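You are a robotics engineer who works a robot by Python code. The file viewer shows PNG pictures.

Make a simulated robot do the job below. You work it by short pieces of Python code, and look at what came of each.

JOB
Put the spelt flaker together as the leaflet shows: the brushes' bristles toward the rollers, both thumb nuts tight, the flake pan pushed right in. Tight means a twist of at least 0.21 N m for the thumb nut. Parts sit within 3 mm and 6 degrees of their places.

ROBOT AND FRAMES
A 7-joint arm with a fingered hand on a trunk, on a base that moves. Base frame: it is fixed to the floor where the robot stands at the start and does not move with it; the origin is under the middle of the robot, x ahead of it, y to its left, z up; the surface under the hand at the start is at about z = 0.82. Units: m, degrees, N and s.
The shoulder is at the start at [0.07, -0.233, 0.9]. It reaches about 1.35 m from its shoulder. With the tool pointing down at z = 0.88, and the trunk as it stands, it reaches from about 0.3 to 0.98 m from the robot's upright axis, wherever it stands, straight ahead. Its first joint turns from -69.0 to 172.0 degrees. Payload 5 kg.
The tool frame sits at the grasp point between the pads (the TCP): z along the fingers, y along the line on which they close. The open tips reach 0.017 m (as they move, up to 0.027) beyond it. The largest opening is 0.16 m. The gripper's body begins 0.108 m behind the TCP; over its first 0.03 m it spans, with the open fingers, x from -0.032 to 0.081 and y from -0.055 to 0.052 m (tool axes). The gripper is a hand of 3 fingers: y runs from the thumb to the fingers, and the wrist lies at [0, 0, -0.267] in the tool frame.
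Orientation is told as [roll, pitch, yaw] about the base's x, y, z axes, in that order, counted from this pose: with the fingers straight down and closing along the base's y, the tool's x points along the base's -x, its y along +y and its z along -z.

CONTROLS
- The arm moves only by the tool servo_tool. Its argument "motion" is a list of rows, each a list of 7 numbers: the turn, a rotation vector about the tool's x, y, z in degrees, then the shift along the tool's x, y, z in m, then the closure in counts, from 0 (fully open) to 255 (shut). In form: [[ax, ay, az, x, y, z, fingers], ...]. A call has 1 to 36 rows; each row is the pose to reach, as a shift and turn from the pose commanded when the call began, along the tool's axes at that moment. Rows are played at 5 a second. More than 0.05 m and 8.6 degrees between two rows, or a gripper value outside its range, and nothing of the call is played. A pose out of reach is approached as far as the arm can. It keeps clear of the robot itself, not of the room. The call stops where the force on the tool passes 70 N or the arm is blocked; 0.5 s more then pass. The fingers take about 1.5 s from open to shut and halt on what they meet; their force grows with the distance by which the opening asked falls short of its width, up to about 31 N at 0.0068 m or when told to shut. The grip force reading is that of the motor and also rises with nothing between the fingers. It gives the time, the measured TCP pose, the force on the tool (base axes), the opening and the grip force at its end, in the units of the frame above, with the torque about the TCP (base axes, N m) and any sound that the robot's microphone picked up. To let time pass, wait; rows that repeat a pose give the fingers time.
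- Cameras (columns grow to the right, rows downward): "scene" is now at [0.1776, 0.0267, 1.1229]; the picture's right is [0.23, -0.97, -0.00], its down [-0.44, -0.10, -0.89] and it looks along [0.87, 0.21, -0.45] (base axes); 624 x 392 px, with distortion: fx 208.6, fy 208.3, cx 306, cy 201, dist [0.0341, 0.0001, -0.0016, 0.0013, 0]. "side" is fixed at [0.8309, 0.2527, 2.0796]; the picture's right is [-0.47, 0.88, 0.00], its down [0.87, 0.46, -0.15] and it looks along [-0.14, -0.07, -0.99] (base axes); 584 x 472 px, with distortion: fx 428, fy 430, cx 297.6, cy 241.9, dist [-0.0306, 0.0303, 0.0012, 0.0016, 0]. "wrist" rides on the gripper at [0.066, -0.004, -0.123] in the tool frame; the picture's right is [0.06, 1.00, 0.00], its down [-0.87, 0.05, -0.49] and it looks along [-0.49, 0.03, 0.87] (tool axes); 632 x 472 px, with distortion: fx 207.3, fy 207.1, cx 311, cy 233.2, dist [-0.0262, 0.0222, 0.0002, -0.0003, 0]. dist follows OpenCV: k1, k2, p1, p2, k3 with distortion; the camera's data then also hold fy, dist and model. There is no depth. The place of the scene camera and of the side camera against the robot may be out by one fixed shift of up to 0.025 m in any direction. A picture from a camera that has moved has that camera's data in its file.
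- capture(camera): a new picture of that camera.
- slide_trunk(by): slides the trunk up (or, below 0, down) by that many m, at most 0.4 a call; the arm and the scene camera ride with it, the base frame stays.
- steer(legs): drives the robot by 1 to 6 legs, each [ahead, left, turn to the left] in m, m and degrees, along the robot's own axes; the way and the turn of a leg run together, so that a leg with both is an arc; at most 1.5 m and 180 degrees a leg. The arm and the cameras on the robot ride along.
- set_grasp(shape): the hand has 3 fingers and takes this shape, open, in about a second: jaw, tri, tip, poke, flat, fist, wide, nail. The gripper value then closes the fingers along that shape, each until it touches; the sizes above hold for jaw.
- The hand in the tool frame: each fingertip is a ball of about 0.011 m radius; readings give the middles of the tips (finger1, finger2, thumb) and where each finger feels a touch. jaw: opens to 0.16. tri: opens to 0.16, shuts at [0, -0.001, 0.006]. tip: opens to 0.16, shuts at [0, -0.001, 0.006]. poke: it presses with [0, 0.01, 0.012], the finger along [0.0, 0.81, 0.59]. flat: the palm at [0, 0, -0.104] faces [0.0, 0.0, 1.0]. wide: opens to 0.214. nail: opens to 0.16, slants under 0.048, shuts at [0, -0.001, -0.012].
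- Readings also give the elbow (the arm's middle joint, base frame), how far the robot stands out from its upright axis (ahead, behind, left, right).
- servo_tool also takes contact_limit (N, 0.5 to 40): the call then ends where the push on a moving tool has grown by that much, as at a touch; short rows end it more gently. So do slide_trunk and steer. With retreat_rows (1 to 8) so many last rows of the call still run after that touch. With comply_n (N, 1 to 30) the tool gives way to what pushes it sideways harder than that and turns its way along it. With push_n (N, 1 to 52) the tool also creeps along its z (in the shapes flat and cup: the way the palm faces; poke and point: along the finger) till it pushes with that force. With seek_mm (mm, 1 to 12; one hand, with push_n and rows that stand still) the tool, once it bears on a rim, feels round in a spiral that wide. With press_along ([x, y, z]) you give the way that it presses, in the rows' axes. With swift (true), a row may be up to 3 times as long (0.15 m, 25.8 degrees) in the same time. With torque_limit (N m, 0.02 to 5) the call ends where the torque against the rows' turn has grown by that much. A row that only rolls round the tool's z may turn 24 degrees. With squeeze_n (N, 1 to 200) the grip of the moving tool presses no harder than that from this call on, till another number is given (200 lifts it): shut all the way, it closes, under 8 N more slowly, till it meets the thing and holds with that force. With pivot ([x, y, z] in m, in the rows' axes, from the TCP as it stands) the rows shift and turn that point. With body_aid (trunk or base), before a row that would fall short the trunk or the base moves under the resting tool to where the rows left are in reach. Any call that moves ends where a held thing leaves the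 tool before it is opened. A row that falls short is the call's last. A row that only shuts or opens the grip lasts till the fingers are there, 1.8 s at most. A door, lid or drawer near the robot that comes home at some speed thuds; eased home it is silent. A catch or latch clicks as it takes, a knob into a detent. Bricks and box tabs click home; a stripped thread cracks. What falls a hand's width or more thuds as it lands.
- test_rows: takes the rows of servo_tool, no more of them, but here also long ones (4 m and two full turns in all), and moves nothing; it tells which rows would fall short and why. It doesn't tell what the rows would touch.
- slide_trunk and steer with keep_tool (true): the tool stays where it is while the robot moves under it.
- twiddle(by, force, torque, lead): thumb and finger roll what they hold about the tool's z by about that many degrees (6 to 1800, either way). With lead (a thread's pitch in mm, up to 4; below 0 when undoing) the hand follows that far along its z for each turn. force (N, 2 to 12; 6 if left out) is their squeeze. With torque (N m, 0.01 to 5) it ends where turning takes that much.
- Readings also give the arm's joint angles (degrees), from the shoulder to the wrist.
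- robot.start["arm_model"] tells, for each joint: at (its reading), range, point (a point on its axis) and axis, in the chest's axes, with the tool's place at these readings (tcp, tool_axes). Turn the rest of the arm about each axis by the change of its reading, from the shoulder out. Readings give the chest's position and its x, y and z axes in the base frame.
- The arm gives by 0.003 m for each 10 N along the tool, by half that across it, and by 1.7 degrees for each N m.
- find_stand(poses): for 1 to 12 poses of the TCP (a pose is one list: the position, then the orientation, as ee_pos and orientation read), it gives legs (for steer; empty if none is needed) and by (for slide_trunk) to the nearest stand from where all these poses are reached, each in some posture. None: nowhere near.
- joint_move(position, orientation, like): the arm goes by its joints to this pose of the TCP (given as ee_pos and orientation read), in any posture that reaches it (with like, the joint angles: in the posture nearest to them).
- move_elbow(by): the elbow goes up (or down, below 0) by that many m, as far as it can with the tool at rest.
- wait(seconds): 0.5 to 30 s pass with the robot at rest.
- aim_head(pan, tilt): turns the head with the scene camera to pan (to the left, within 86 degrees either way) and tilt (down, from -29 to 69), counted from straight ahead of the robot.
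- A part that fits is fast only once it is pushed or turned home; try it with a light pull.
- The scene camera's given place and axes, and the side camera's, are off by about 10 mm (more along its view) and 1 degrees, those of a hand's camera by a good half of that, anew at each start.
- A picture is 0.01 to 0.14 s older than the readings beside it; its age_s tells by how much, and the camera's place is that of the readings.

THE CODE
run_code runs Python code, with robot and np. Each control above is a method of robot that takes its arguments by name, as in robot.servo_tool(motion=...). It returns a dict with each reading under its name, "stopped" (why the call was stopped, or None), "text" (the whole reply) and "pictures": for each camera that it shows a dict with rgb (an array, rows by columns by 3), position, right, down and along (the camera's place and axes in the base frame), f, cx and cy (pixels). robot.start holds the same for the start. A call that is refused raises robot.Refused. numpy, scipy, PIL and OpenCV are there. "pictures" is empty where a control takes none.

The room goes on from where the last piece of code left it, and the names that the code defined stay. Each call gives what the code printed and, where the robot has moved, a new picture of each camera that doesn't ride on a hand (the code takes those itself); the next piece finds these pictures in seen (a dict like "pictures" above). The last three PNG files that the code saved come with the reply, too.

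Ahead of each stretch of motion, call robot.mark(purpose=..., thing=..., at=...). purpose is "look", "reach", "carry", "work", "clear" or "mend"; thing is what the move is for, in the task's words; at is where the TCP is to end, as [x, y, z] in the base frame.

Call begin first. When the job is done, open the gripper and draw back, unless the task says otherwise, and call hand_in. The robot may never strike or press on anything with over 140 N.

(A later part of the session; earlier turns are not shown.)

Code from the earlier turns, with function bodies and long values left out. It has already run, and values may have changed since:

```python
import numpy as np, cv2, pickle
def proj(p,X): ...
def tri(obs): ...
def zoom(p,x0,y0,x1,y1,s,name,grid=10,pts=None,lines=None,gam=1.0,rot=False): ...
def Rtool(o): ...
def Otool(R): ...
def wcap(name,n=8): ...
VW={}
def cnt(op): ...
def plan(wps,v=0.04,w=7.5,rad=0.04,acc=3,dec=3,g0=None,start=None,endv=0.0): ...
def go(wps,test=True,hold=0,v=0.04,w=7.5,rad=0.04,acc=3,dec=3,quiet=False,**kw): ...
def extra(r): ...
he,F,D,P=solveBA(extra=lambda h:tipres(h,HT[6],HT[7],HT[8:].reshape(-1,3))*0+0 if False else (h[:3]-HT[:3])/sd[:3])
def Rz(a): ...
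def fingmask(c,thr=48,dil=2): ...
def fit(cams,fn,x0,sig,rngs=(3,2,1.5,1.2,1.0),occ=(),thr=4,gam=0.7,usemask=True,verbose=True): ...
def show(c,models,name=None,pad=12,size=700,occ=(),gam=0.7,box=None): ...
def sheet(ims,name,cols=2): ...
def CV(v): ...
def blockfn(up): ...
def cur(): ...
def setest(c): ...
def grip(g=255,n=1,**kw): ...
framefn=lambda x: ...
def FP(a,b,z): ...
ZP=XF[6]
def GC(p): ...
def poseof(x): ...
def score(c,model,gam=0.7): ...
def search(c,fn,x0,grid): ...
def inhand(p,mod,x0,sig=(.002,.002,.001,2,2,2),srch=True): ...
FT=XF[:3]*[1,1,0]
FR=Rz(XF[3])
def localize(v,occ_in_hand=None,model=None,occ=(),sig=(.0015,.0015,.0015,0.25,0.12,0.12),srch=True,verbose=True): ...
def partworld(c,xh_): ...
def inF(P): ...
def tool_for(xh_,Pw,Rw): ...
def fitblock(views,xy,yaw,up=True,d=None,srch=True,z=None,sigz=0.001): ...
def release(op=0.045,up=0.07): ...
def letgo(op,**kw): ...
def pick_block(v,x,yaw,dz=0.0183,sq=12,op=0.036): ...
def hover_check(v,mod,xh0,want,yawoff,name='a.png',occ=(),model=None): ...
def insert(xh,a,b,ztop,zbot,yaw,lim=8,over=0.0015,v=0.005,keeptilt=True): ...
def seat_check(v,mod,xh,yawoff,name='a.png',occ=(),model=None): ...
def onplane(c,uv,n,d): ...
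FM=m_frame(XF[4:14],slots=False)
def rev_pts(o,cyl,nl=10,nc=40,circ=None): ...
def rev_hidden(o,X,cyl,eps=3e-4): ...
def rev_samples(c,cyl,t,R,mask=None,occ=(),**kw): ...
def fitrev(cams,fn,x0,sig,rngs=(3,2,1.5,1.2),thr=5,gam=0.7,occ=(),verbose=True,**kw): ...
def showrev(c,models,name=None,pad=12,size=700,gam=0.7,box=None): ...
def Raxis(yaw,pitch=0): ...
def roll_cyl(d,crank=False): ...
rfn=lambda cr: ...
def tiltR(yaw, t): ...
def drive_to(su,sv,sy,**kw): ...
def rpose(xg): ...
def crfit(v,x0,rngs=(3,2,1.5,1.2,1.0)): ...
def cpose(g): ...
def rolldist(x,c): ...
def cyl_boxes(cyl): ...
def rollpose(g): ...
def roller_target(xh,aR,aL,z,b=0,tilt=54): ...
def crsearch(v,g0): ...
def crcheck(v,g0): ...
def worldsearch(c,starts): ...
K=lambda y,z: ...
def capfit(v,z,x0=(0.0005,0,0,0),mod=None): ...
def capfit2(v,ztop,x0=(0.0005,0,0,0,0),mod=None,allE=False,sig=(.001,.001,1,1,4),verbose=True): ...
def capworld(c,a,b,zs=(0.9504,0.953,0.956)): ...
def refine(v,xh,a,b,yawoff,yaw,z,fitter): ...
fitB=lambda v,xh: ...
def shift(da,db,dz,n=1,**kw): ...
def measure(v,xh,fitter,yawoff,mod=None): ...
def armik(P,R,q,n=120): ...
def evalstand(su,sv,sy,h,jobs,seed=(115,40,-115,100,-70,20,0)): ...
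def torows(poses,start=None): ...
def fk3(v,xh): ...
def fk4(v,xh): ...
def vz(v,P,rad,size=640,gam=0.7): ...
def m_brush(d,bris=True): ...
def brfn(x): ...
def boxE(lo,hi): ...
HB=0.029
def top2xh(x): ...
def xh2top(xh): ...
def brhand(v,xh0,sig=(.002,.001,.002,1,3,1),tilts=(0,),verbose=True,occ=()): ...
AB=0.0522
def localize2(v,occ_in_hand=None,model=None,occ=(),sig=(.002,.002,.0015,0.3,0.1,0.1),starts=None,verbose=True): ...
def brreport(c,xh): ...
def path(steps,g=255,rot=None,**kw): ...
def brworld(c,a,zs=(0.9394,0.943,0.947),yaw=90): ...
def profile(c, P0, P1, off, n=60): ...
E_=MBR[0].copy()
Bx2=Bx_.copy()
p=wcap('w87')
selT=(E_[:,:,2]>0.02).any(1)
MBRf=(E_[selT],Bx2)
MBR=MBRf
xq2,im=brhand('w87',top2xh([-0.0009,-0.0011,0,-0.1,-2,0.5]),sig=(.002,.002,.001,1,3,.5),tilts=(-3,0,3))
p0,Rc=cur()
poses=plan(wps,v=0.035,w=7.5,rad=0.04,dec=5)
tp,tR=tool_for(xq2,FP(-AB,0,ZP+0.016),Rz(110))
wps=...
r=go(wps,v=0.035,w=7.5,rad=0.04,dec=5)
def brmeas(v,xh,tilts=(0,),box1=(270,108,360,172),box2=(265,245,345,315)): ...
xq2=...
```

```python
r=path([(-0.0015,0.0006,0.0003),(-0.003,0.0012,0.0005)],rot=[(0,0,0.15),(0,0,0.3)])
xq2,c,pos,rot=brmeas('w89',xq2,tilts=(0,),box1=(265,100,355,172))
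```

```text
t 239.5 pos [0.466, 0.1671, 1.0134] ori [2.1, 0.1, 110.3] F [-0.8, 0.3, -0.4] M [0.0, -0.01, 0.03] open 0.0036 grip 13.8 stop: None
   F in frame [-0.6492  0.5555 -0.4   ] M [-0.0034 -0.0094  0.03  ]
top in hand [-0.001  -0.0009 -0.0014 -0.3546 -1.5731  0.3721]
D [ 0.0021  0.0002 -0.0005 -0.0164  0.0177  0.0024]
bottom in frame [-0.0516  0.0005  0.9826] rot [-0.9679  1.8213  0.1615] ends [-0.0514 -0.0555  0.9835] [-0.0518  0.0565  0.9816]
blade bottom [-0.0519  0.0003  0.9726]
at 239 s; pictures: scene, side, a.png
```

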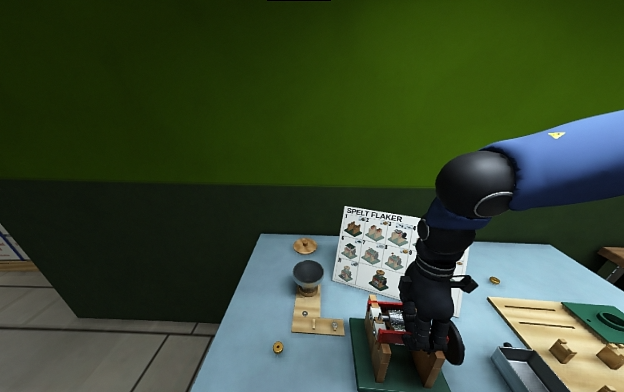

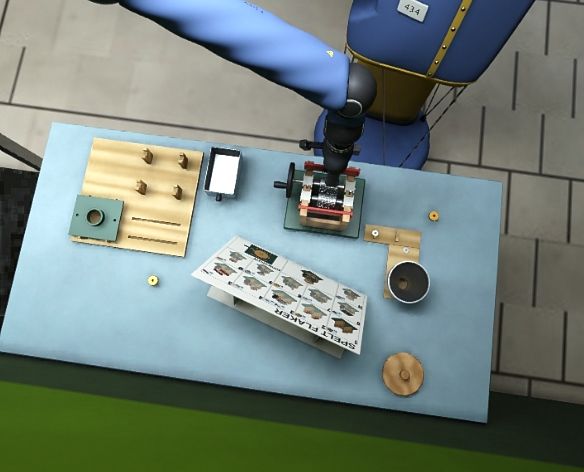

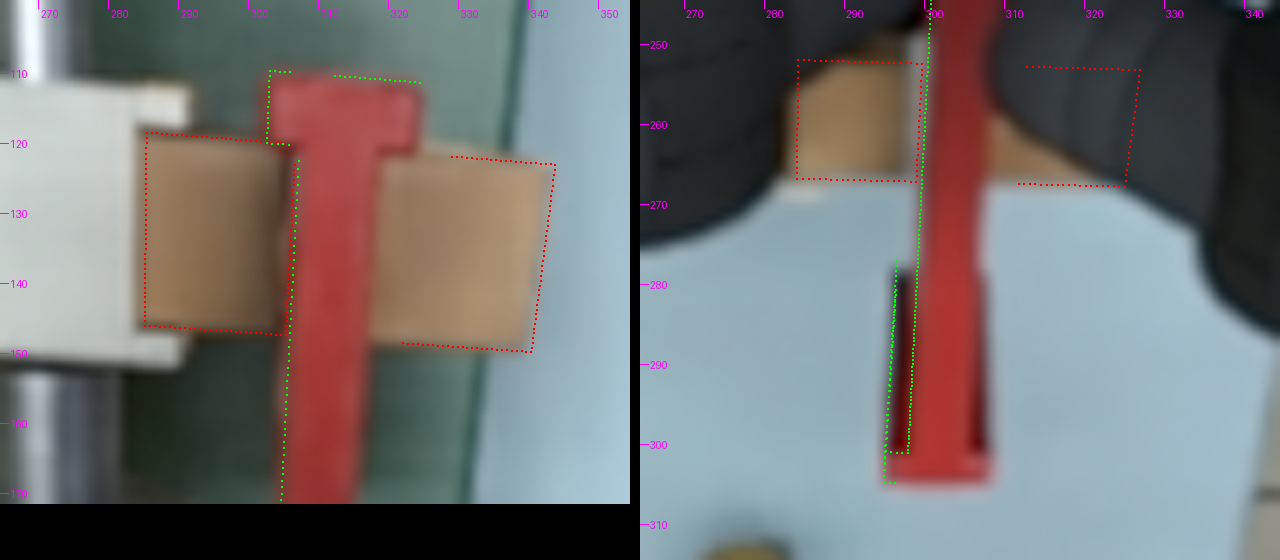

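```python
c,oc=localize2('w89',(MBR,xq2),sig=(.002,.002,.0015,0.3,0.03,0.03),starts=[(0,0,0),(0.001,0,0),(-0.001,0,0),(0,0.001,0)])
pos,rot=brreport(c,xq2); t,R=partworld(c,xq2); print('blade bottom',inF(t+R@np.array([0,0,-0.01])))
sheet([show(c,[(*FM,FT,FR),(*MBR,t,R)],size=700,occ=oc,box=(265,100,355,172)),show(c,[(*FM,FT,FR),(*MBR,t,R)],size=700,occ=oc,box=(265,245,345,315))],'a.png',2)
```

```text
32.3 [-0.0006  0.0007  0.0017] [ 0.0214 -0.0024 -0.0084]
   32.4 [-0.0004  0.0007  0.0016] [-0.0151 -0.0034 -0.0017]
   32.3 [-0.0005  0.0007  0.0016] [-0.0145 -0.0034 -0.0104]
   32.4 [-0.0005  0.0007  0.0016] [-0.0192 -0.0041 -0.0084]
bottom in frame [-0.0525  0.0005  0.9814] rot [-0.4257  0.5489  0.0382] ends [-0.0525 -0.0555  0.9818] [-0.0526  0.0565  0.981 ]
blade bottom [-0.0526  0.0004  0.9714]
at 239 s; pictures: a.png
```

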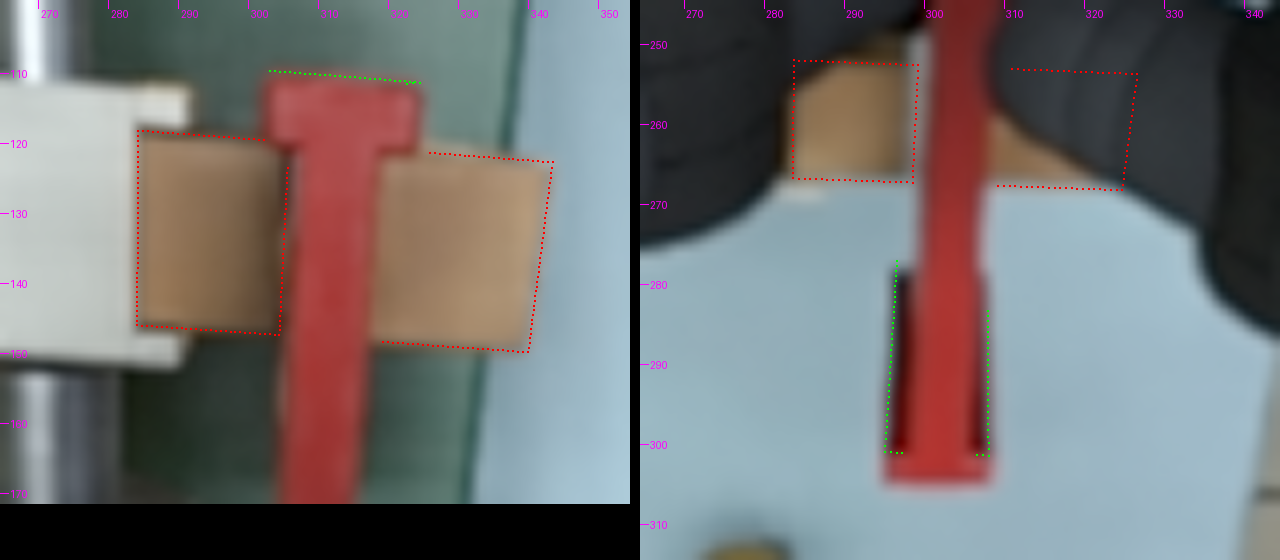

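```python
setest(c)
r=path([(0.0004,-0.0002,-0.0005),(0.0006,-0.0003,-0.0015),(0.0006,-0.0003,-0.0025),(0.0006,-0.0003,-0.004),(0.0006,-0.0003,-0.0055),(0.0006,-0.0003,-0.008),(0.0006,-0.0003,-0.011),(0.0006,-0.0003,-0.015),(0.0006,-0.0003,-0.019)],contact_limit=2.2)
def brmeas(v,xh,tilts=(0,),box1=(265,100,355,172),box2=(265,245,345,315)):
    p=wcap(v); xh,im=brhand(v,xh,tilts=tilts,sig=(.001,.001,.0002,1,2,.1),verbose=False); print('top in hand',xh2top(xh))
    c,oc=localize2(v,(MBR,xh),sig=(.002,.002,.0015,0.3,0.03,0.03),starts=[(0,0,0),(0.001,0,0),(-0.001,0,0)],verbose=False); setest(c)
    print('D',D[v]); pos,rot=brreport(c,xh)
    t,R=partworld(c,xh); print('blade bottom',inF(t+R@np.array([0,0,-0.01])))
    sheet([show(c,[(*FM,FT,FR),(*MBR,t,R)],size=700,occ=oc,box=box1),show(c,[(*FM,FT,FR),(*MBR,t,R)],size=700,occ=oc,box=box2)],'a.png',2); return xh,c,pos,rot
xq2,c,pos,rot=brmeas('w90',xq2,tilts=(-2,0,2))
```

```text
t 241.8 pos [0.4659, 0.1662, 0.9949] ori [2.1, 0.2, 110.4] F [0.0, 0.9, -0.1] M [0.01, 0.03, 0.02] open 0.0036 grip 14.1 stop: None
   F in frame [ 0.3078  0.8457 -0.1   ] M [0.0197 0.0248 0.02  ]
top in hand [-0.001  -0.0009 -0.0014 -0.2778 -1.7717  0.4003]
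D [ 0.0021  0.0004 -0.001  -0.0007  0.0091  0.0014]
bottom in frame [-0.0521  0.0003  0.9633] rot [-0.4349  0.8716  0.1744] ends [-0.052  -0.0557  0.9637] [-0.0523  0.0563  0.9628]
blade bottom [-0.0523  0.0002  0.9533]
at 242 s; pictures: scene, side, a.png
```

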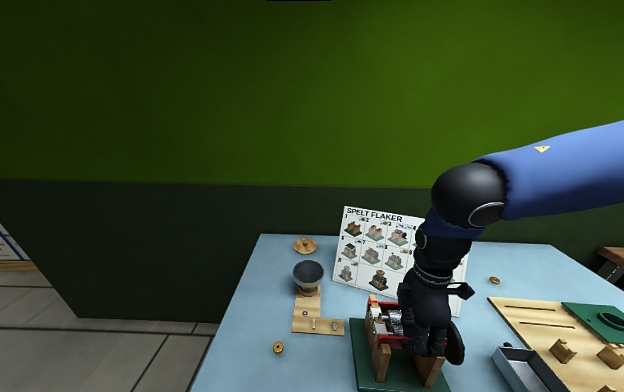

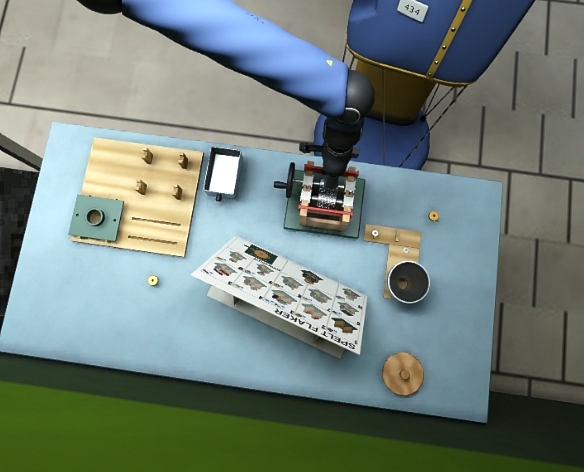

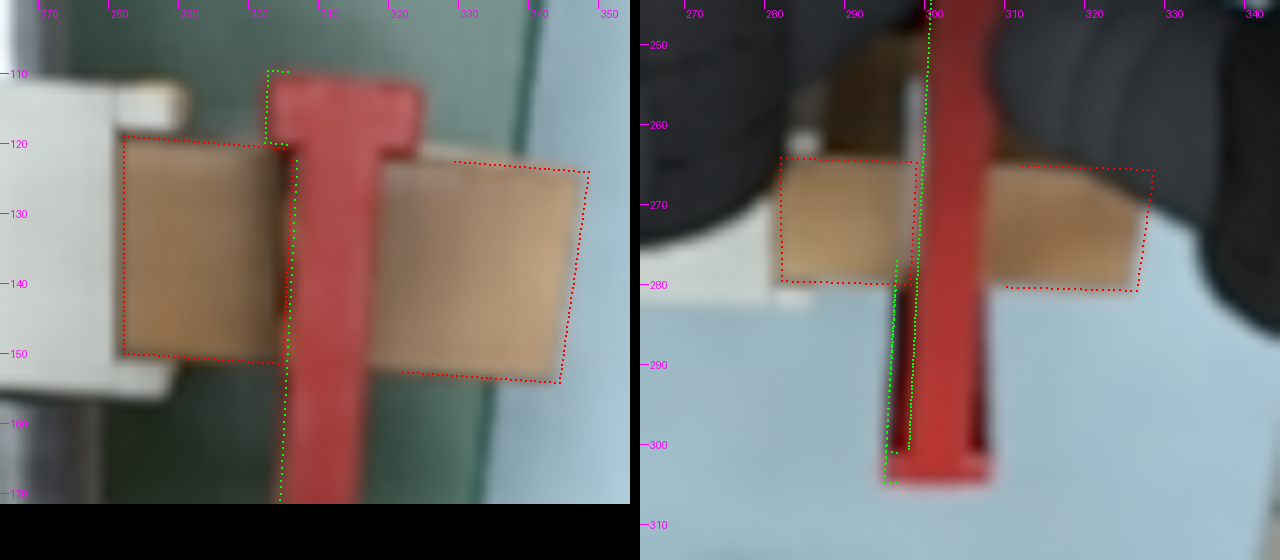

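```python
r=path([(0.0001,0,-0.003),(0.0002,0,-0.007),(0.0002,0,-0.0105)],contact_limit=3)
r=letgo(0.014); extra(r)
p=wcap('w91'); c,oc=localize2('w91',sig=(.002,.002,.0015,0.3,0.03,0.03),starts=[(0,0,0),(0.001,0,0),(-0.001,0,0)],verbose=False); setest(c)
sel=(E_[:,:,2]>0.02).all(1)
mflush=(E_[sel],MBR[1],FP(-0.0522,0,ZP-HB),FR@Rz(90))
sheet([show(c,[mflush],size=700,box=(280,100,345,165)),show(c,[mflush],size=700,box=(280,255,335,315))],'a.png',2)
```

```text
t 243.0 pos [0.4672, 0.1664, 0.9838] ori [1.7, 0.0, 110.4] F [-0.1, -0.1, 0.1] M [-0.02, -0.02, -0.02] open 0.0022 grip 14.2 stop: None
   F in frame [-0.1282 -0.0598  0.1   ] M [-0.0256 -0.012  -0.02  ]
t 244.3 pos [0.4671, 0.1663, 0.9842] ori [1.7, 0.0, 110.4] F [0.0, -0.9, 0.5] M [0.01, 0.0, -0.02] open 0.0139 grip 0.1 stop: None
    mean force: [-0.67, -0.37, 0.36]
    fingertips: [[0.0151, 0.0168, 0.0062], [-0.015, 0.0157, 0.0056], [0.0001, -0.0189, 0.0044]]
    touch: [-, -, [0.0033, -0.0207, 0.0178]]
    joint angles: [121.8, 33.4, -117.4, 138.4, -65.1, 12.8, 1.6]
    joints allow a turn about the tool's z of: [170.0, -170.0]
at 244 s; pictures: scene, side, a.png
```

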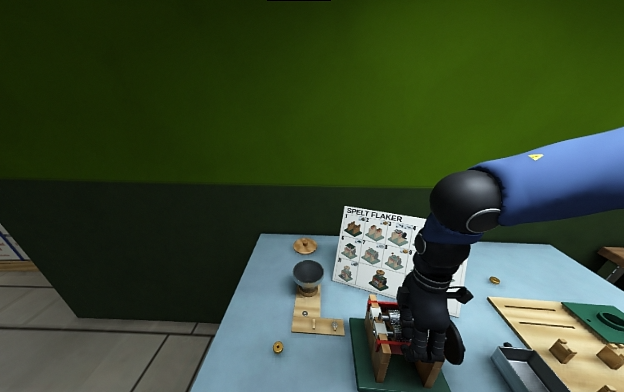

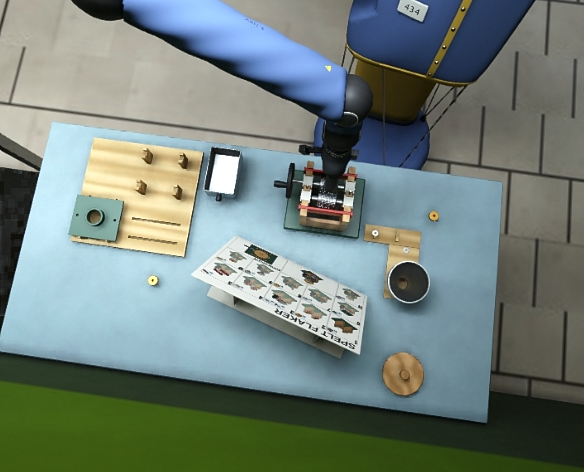

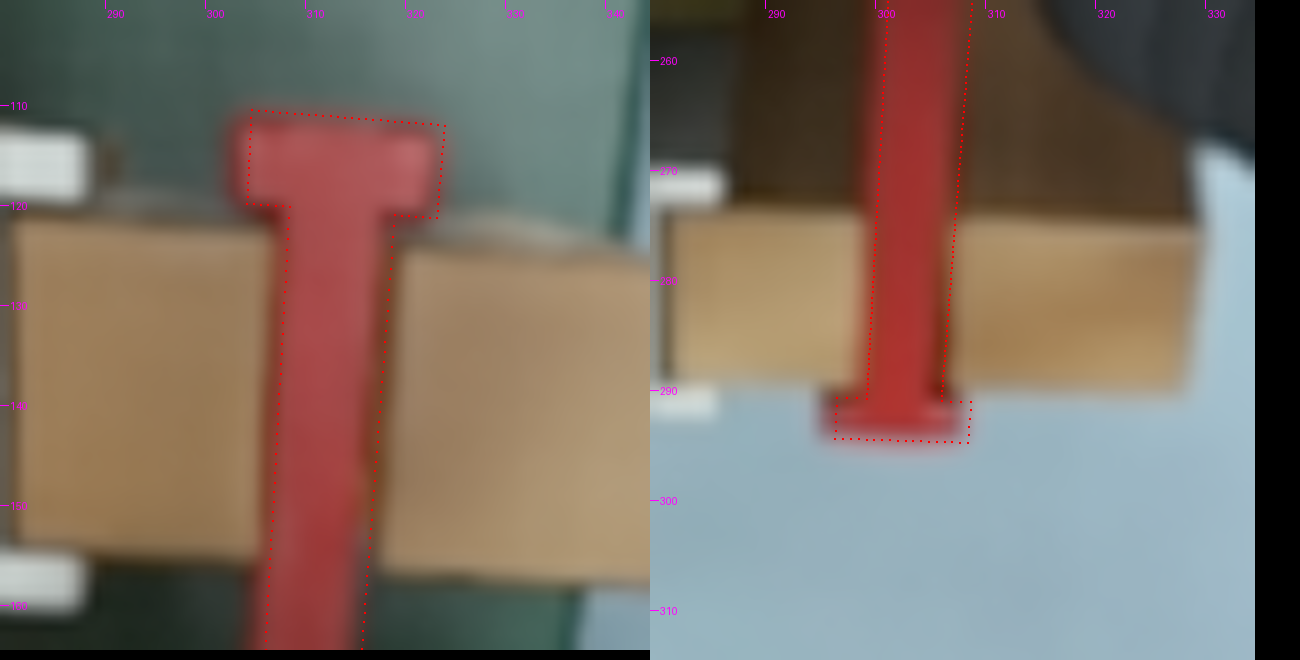

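```python
def seenin(Pq,maxd=0.42):
    out=[]
    for v in VW:
        c=CV(v); d=np.array(Pq)-c['position']; uv=proj(c,Pq)[0]
        if d@c['along']>0 and 20<uv[0]<612 and 20<uv[1]<452 and np.linalg.norm(d)<maxd: out.append(v); print(v,np.round(uv),round(np.linalg.norm(d),3),np.round(c['position'],3))
    return out
seenin([0.875,-0.39,0.86],0.5)
sheet([vz(v,[0.875,-0.39,0.86],0.1,700) for v in ['w0','w85','w42','w87']],'a.png',2)
sheet([zoom(VW[v],150,0,450,120,4,None,gam=0.7) for v in ['w77','w27']],'b.png',1)
```

```text
w42 [289. 412.] 0.457 [ 0.667 -0.01   1.006]
w85 [270. 351.] 0.292 [ 0.811 -0.146  1.009]
w86 [266. 369.] 0.278 [ 0.814 -0.15   0.987]
w87 [270. 332.] 0.301 [ 0.812 -0.151  1.032]
None origin 150 0 scale 4 (u=x0+X/s-.5)
None origin 150 0 scale 4 (u=x0+X/s-.5)
at 244 s; pictures: a.png, b.png
```

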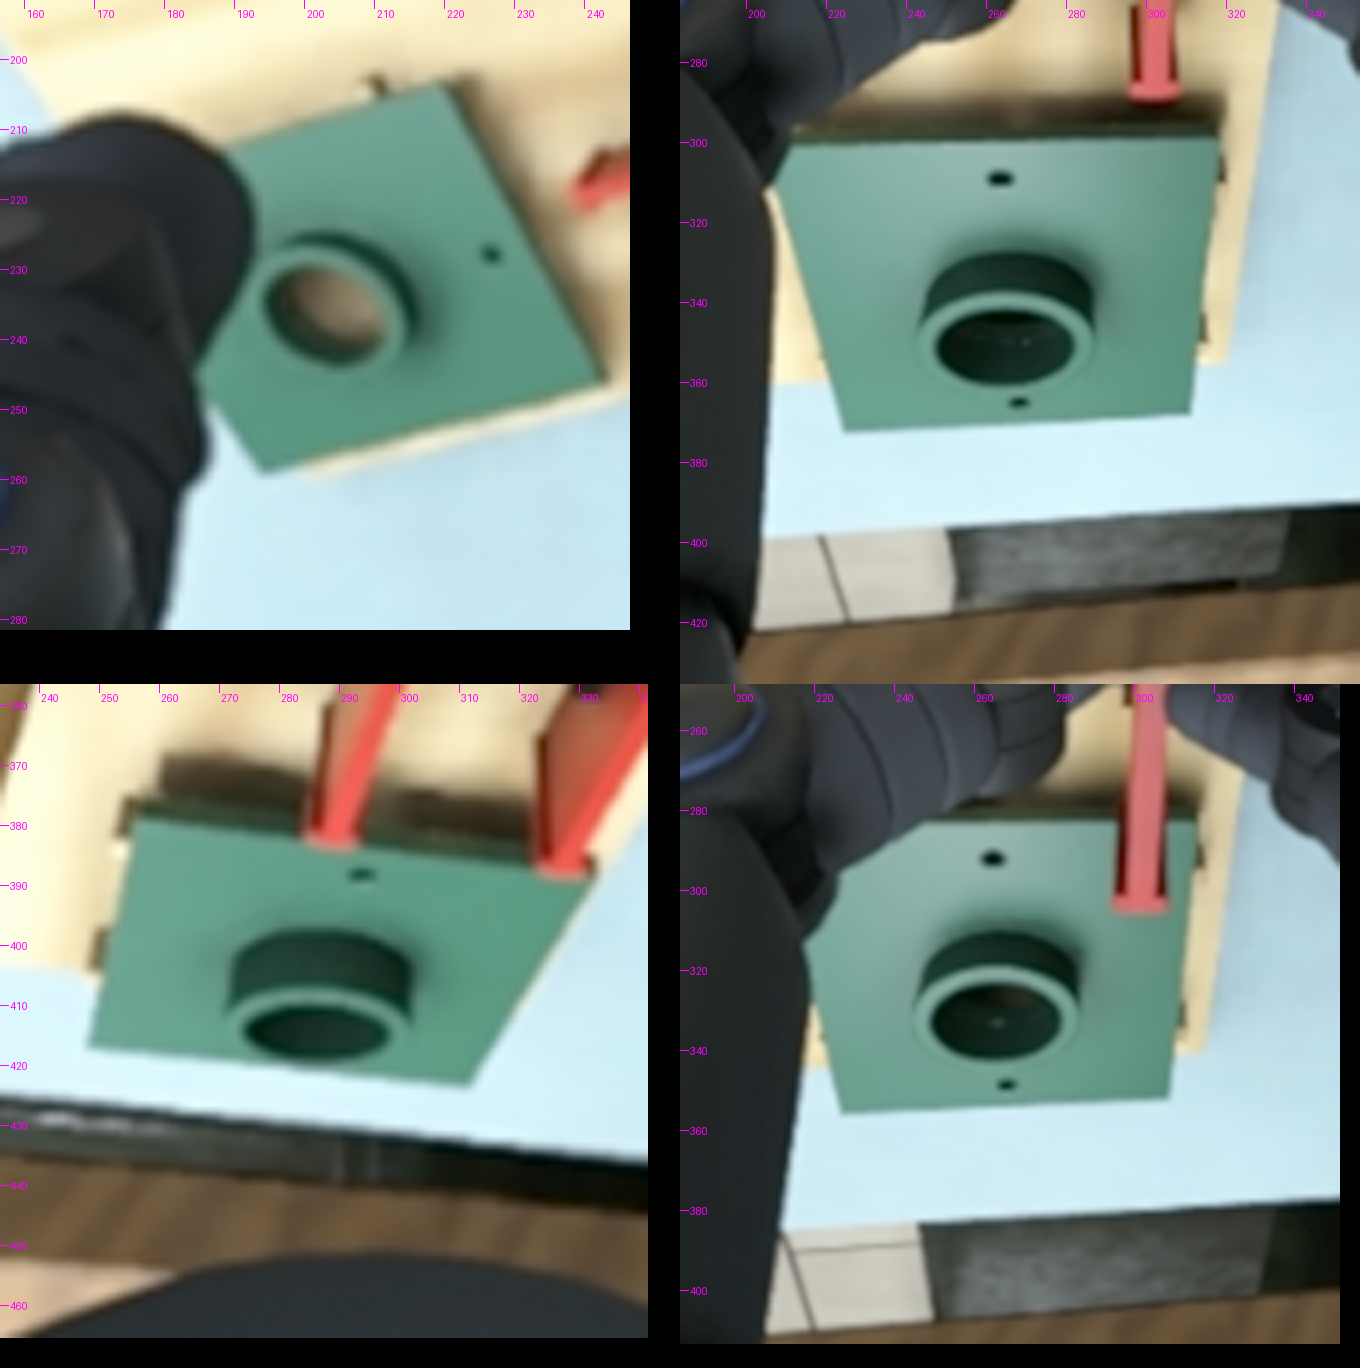

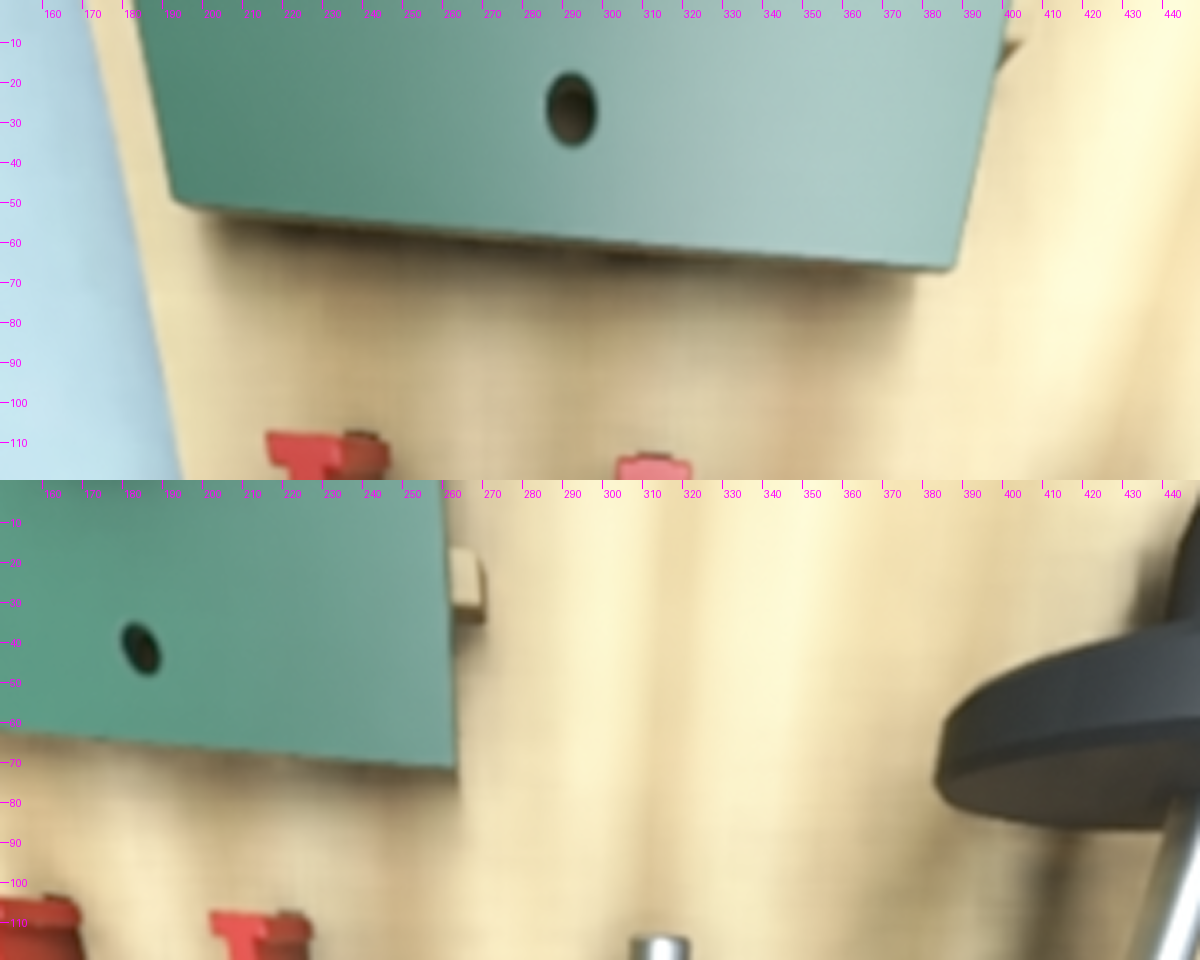

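```python
c85,c77,c42,c27,c87,c0=[CV(v) for v in ['w85','w77','w42','w27','w87','w0']]
print('hole L',tri([(c85,(263,308.7)),(c77,(292,26.5)),(c27,(184.5,41.5)),(c42,(293.3,387.8))]))
print('hole R',tri([(c85,(268,364.7)),(c87,(267.6,348.2))]))
print('corner rearL',tri([(c85,(317.5,298.5)),(c77,(192.5,49.5)),(c42,(333,388))]))
print('corner frontL',tri([(c77,(388,67)),(c27,(263,71.5)),(c42,(255.5,378))]))
print('corner rearR',tri([(c85,(310.3,367.7)),(c42,(311.5,423.5)),(c0,(193.7,259))]))
print('corner frontR',tri([(c85,(224,372.3)),(c42,(247.5,416.7))]))
print('ring top',tri([(c85,(264.7,350.3)),(c42,(286,413.7)),(c0,(203.7,235.5))]))
def circE(r,z,cx=0,cy=0,n=20):
    t=np.arange(n+1)*2*np.pi/n; rr=r*2/(1+np.cos(np.pi/n)); P=np.c_[cx+rr*np.cos(t),cy+rr*np.sin(t),np.full(n+1,z)]; return np.stack([P[:-1],P[1:]],1)
```

```text
hole L (array([ 0.8487, -0.3316,  0.8512]), [array([0.9, 0.7]), array([1.8, 0.3]), array([1.1, 1. ]), array([ 0.4, -0. ])])
hole R (array([ 0.8918, -0.4584,  0.8388]), [array([-0.1, -0. ]), array([0.1, 0. ])])
corner rearL (array([ 0.8994, -0.2975,  0.8513]), [array([1.2, 0.6]), array([3.1, 1.3]), array([0.1, 0.1])])
corner frontL (array([ 0.7878, -0.3389,  0.8507]), [array([ 0.9, -0.5]), array([0.8, 0.4]), array([0.7, 0.1])])
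corner rearR (array([ 0.9475, -0.4305,  0.8507]), [array([0.4, 0.8]), array([-0.3, -0.5]), array([ 0.2, -0.1])])
corner frontR (array([ 0.8344, -0.4677,  0.852 ]), [array([-0.2,  0.2]), array([ 0.1, -0.2])])
ring top (array([ 0.8665, -0.3827,  0.865 ]), [array([-0.3,  0.3]), array([ 0. , -0.4]), array([0. , 0.2])])
at 244 s; pictures: none, as the robot has not moved
```

```python
def ringboxes(R,r,z0,z1,n=24):
    B=[]
    for t in np.arange(n)*2*np.pi/n:
        m=(R+r)/2; h=(R-r)/2*0.68; B.append(([m*np.cos(t)-h,m*np.sin(t)-h,z0],[m*np.cos(t)+h,m*np.sin(t)+h,z1]))
    return B
def m_plate(d):
    L,W,T,R,r,H,hx,hr=d   # origin: centre of the top face
    E=[boxE([-L,-W,-T],[L,W,0]),circE(R,H,n=28),circE(r,H,n=28),circE(R,0,n=28),circE(hr,0,hx,0,10),circE(hr,0,-hx,0,10)]
    B=[([-L,-W,-T],[L,W,0])]+ringboxes(R,r,0,H,40)+[([-R*.7,-R*.7,0],[R*.7,R*.7,H*0.9]),([-R*.92,-R*.35,0],[R*.92,R*.35,H*.9]),([-R*.35,-R*.92,0],[R*.35,R*.92,H*.9])]
    return np.concatenate(E),np.array(B,float)
plfn=lambda x:(*m_plate(x[4:12]),x[:3],Rz(x[3]))
x0=np.array([0.8672,-0.3835,0.851,110,0.0707,0.0595,0.004,0.028,0.022,0.014,0.056,0.0038])
cs=[c85,c42,c87,CV('w86'),CV('w43')]
x=fit(cs,plfn,x0,[.002,.002,.002,1,.002,.002,.002,.003,.003,.003,.001,.001],rngs=(3,2,1.5,1.2)); xpl=x
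sheet([show(c,[plfn(x)],size=700) for c in cs[:4]],'a.png',2)
```

```text
fit n 1316 rms px 0.48 x [  0.868   -0.3839   0.852  109.9176   0.0702   0.0596   0.0056   0.0242   0.0228   0.0122   0.056    0.0038] sd [0.0001 0.0001 0.0001 0.053  0.0001 0.0001 0.0001 0.0001 0.0002 0.0001 0.001  0.001 ]
at 244 s; pictures: a.png
```

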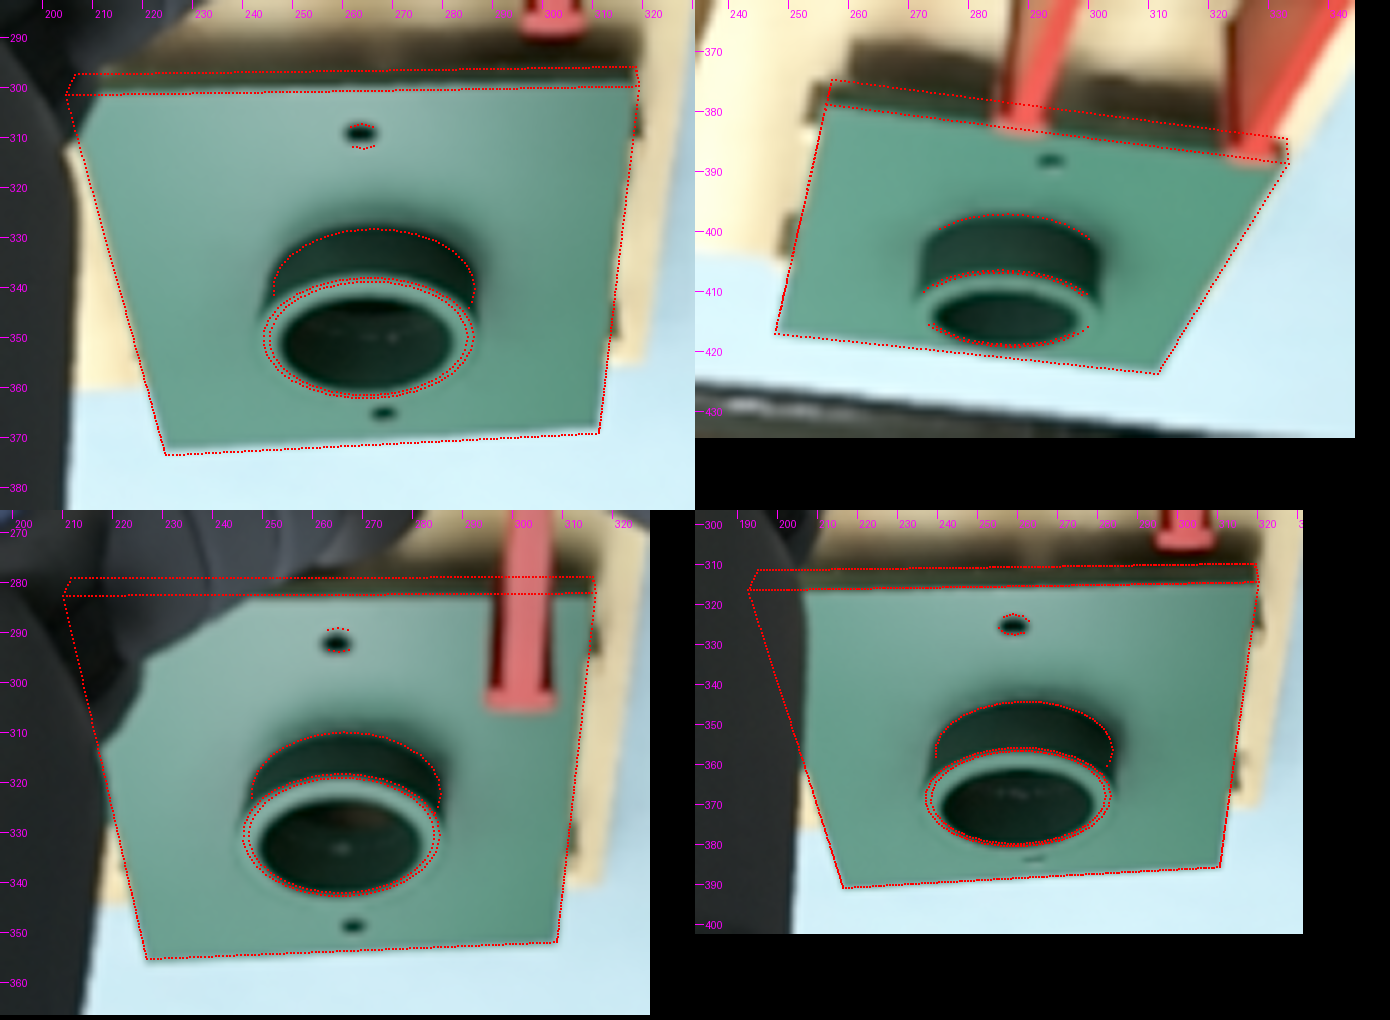

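```python
x0=np.array([0.868,-0.3839,0.852,110,0.0702,0.0596,0.005,0.0248,0.020,0.014,0.056,0.0036])
xpl=fit(cs,plfn,x0,[.002,.002,.002,1,.002,.002,.001,.002,.002,.002,.001,.001],rngs=(1.5,1.2,1.0))
DPL=xpl[4:12].copy(); DPL[6]=0.0563; MPL=m_plate(DPL)
p0,Rc=cur()
robot.mark(purpose='reach',thing='green top plate',at=[0.868,-0.384,0.854])
wps=[(p0+[0,0,0.03],Rc,cnt(0.014)),(p0+[0.005,-0.015,0.075],110,cnt(0.02)),([0.62,-0.08,1.03],110,cnt(0.06)),([0.85,-0.36,0.93],110,cnt(0.138)),([0.868,-0.384,0.91],110,cnt(0.138)),([0.868,-0.384,0.885],110,cnt(0.138))]
r=go(wps,v=0.04,w=8,rad=0.04,dec=5)
if r:
    p=wcap('w92'); c=CV('w92')
    fnp=lambda x:(*MPL,x[:3],Rz(x[3]))
    x0=search(c,fnp,xpl[:4],[(0,np.arange(-4,4.1,1)*1e-3),(1,np.arange(-4,4.1,1)*1e-3)])
    xp=fit([c],fnp,x0,[.003,.003,.002,2],rngs=(2,1.5,1.2,1.0))
    sheet([show(c,[fnp(xp)],size=1000)],'a.png'); zoom(p,0,0,632,472,2,'b.png',grid=50,gam=0.7)
```

```text
fit n 1288 rms px 0.42 x [  0.8682  -0.3842   0.8519 109.9233   0.0703   0.0596   0.0056   0.0253   0.0196   0.0139   0.0561   0.0031] sd [0.0001 0.0001 0.0001 0.0522 0.0001 0.0001 0.0001 0.0001 0.0002 0.0001 0.0004 0.0004]
t 250.1 pos [0.867, -0.383, 0.8882] ori [0.0, 0.1, 109.8] F [1.4, 0.7, -0.6] M [0.0, -0.01, -0.03] open 0.137 grip 0.1 stop: None
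    fingertips: [[0.0145, 0.0791, 0.0065], [-0.0149, 0.0788, 0.0066], [0.0005, -0.0809, 0.0055]]
    joint angles: [110.9, 59.1, -130.3, 69.6, -72.5, 17.0, -89.5]
    joints allow a turn about the tool's z of: [260.0, -80.0]
fit n 682 rms px 0.45 x [  0.8671  -0.3834   0.8527 110.1336] sd [0.     0.     0.0001 0.0349]
b.png origin 0 0 scale 2 (u=x0+X/s-.5)
at 250 s; pictures: scene, side, a.png, b.png
```

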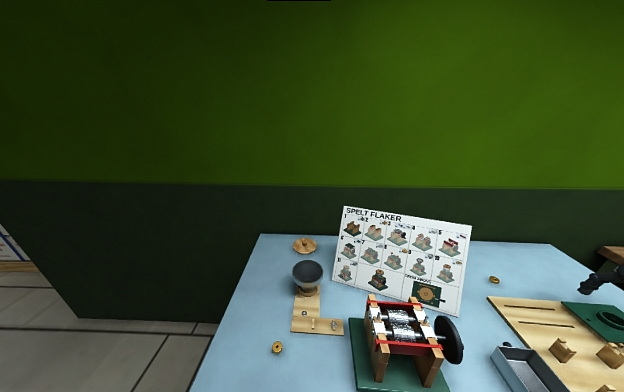

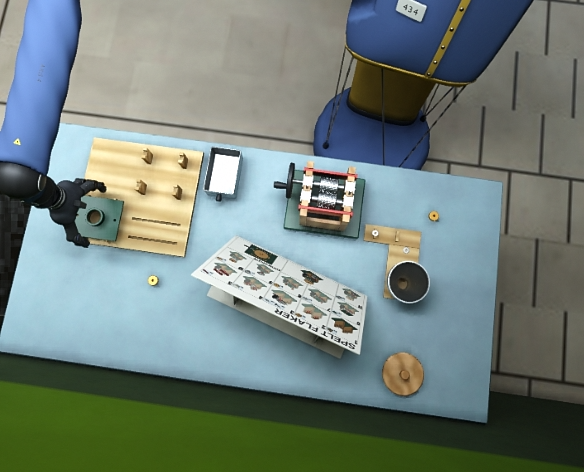

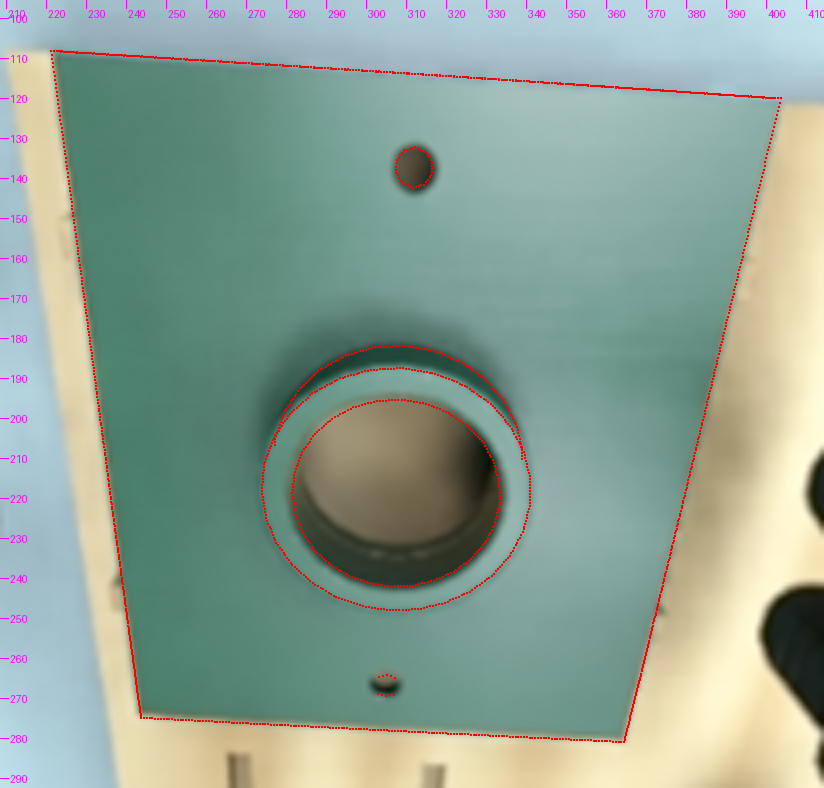

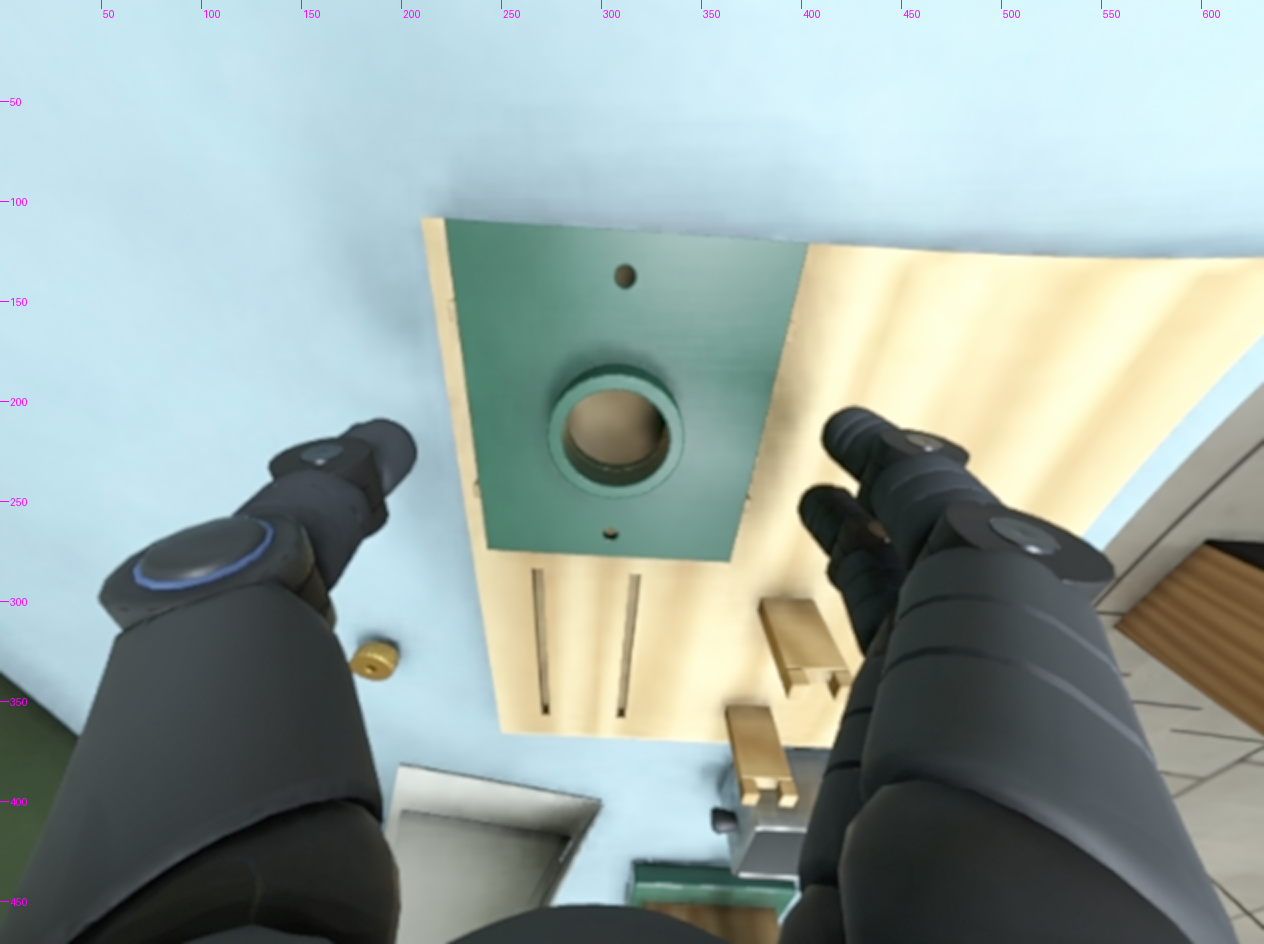

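```python
DPL[7]=0.0036; DPL[4]=0.020; MPL=m_plate(DPL)
setest(CV('w92'))
r=go([([xp[0],xp[1],xp[2]-0.0028+0.0058],xp[3],cnt(0.138))],v=0.015,acc=2,dec=2)
p=wcap('w93')
def plhand(v,x0,sig=(.002,.002,.002,1,1,1),srch=True,mod=None):
    mod=mod or MPL; g=GC(VW[v]); fn=lambda x:(*mod,*poseof(x))
    if srch: x0=search(g,fn,x0,[(0,np.arange(-3,3.1,1)*1e-3),(1,np.arange(-3,3.1,1)*1e-3),(2,np.arange(-2,2.1,1)*1e-3)])
    x=fit([g],fn,x0,sig,rngs=(2,1.5,1.2,1.0)); return x,show(g,[fn(x)],size=1000,pad=30)
xhp,im=plhand('w93',np.array([0,0,-0.003,0,0,0.]),sig=(.002,.002,.002,1,.2,.2)); im.save('a.png')
```

```text
t 251.4 pos [0.8667, -0.3846, 0.8563] ori [0.0, 0.1, 109.8] F [-1.1, -0.3, 0.6] M [0.0, 0.01, -0.02] open 0.137 grip 0.0 stop: None
    fingertips: [[0.0145, 0.0791, 0.0065], [-0.0149, 0.0788, 0.0066], [0.0005, -0.0809, 0.0055]]
    joint angles: [108.0, 59.1, -129.8, 69.3, -70.1, 16.5, -89.0]
    joints allow a turn about the tool's z of: [270.0, -80.0]
fit n 848 rms px 0.45 x [-0.0003 -0.001  -0.0031  0.2392  0.1132  0.0862] sd [0.     0.     0.     0.0242 0.067  0.0453]
at 251 s; pictures: scene, side, a.png
```

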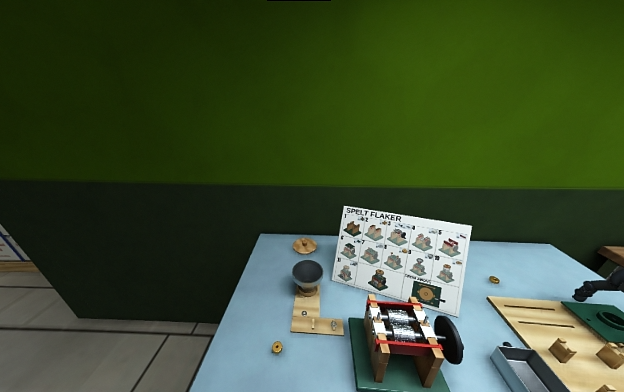

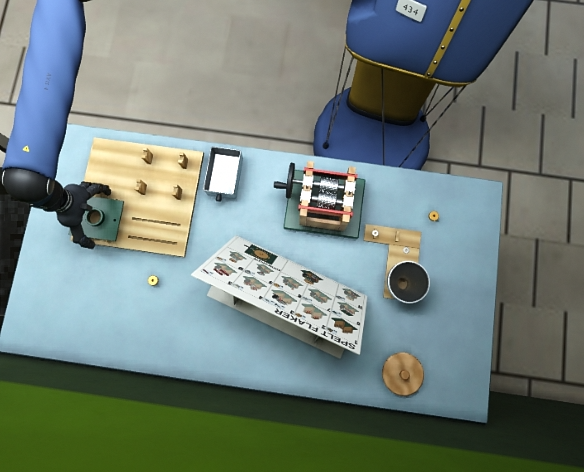

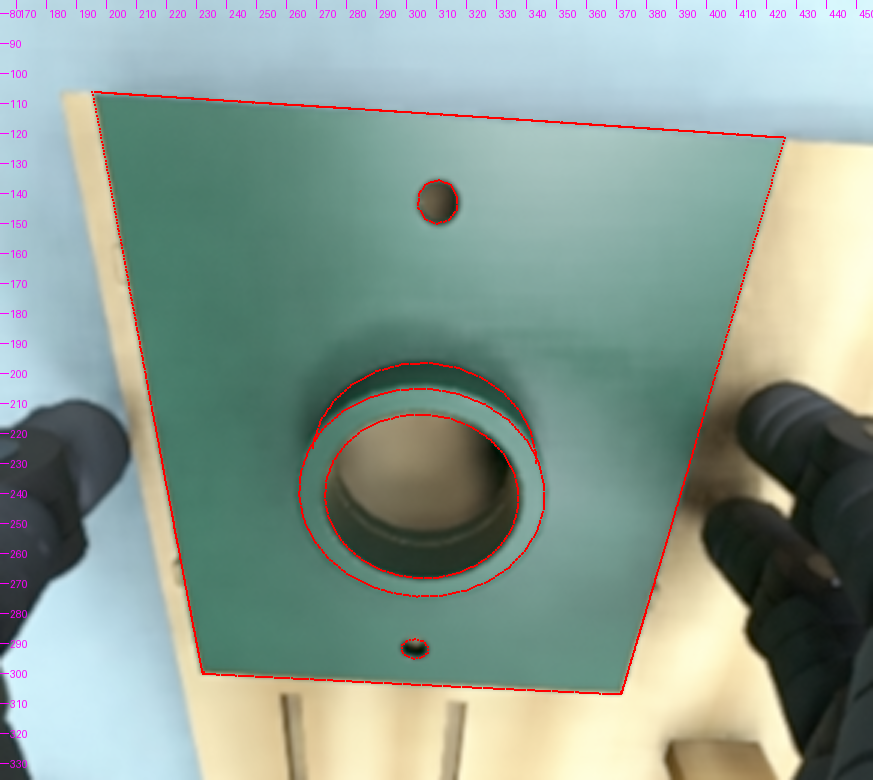

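```python
r=grip(255,n=4,squeeze_n=24)
robot.mark(purpose='carry',thing='green top plate',at=[float(q) for q in FP(0,0,0.977)])
p0,_=cur()
r=go([(p0+[0,0,0.035],None)],v=0.015,acc=3,dec=2,hold=2)
p=wcap('w94'); xhp,im=plhand('w94',xhp,sig=(.002,.002,.002,1,2,2)); im.save('a.png')
```

```text
t 253.3 pos [0.8667, -0.3843, 0.8559] ori [0.0, 0.1, 109.8] F [0.3, -0.2, -0.2] M [0.03, -0.08, 0.0] open 0.1128 grip 23.3 stop: None
    mean force: [0.27, -0.01, 0.19]
    fingertips: [[0.015, 0.0657, 0.0061], [-0.015, 0.0654, 0.006], [-0.0002, -0.0697, 0.0048]]
    touch: [[0.0158, 0.0597, 0.0063], [-0.0149, 0.059, 0.0059], [0.0002, -0.0614, 0.0041]]
    joint angles: [108.0, 59.1, -129.8, 69.4, -70.1, 16.4, -88.9]
    joints allow a turn about the tool's z of: [270.0, -80.0]
t 254.9 pos [0.8668, -0.3851, 0.89] ori [0.0, 0.1, 109.8] F [0.6, -0.1, -2.4] M [-0.03, 0.02, 0.01] open 0.1119 grip 24.3 stop: None
    mean force: [0.01, -0.09, -2.73]
    fingertips: [[0.015, 0.0657, 0.0061], [-0.015, 0.0654, 0.006], [-0.0002, -0.0697, 0.0048]]
    touch: [[0.0151, 0.0572, 0.006], [-0.0147, 0.0581, 0.0051], [0.0001, -0.0619, 0.0047]]
    joint angles: [110.8, 59.4, -129.3, 69.6, -73.3, 16.6, -89.8]
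    joints allow a turn about the tool's z of: [260.0, -80.0]
fit n 871 rms px 0.43 x [-0.0009 -0.0015 -0.0029  0.3673  0.2377 -0.1657] sd [0.     0.     0.     0.0242 0.0683 0.0503]
at 255 s; pictures: scene, side, a.png
```

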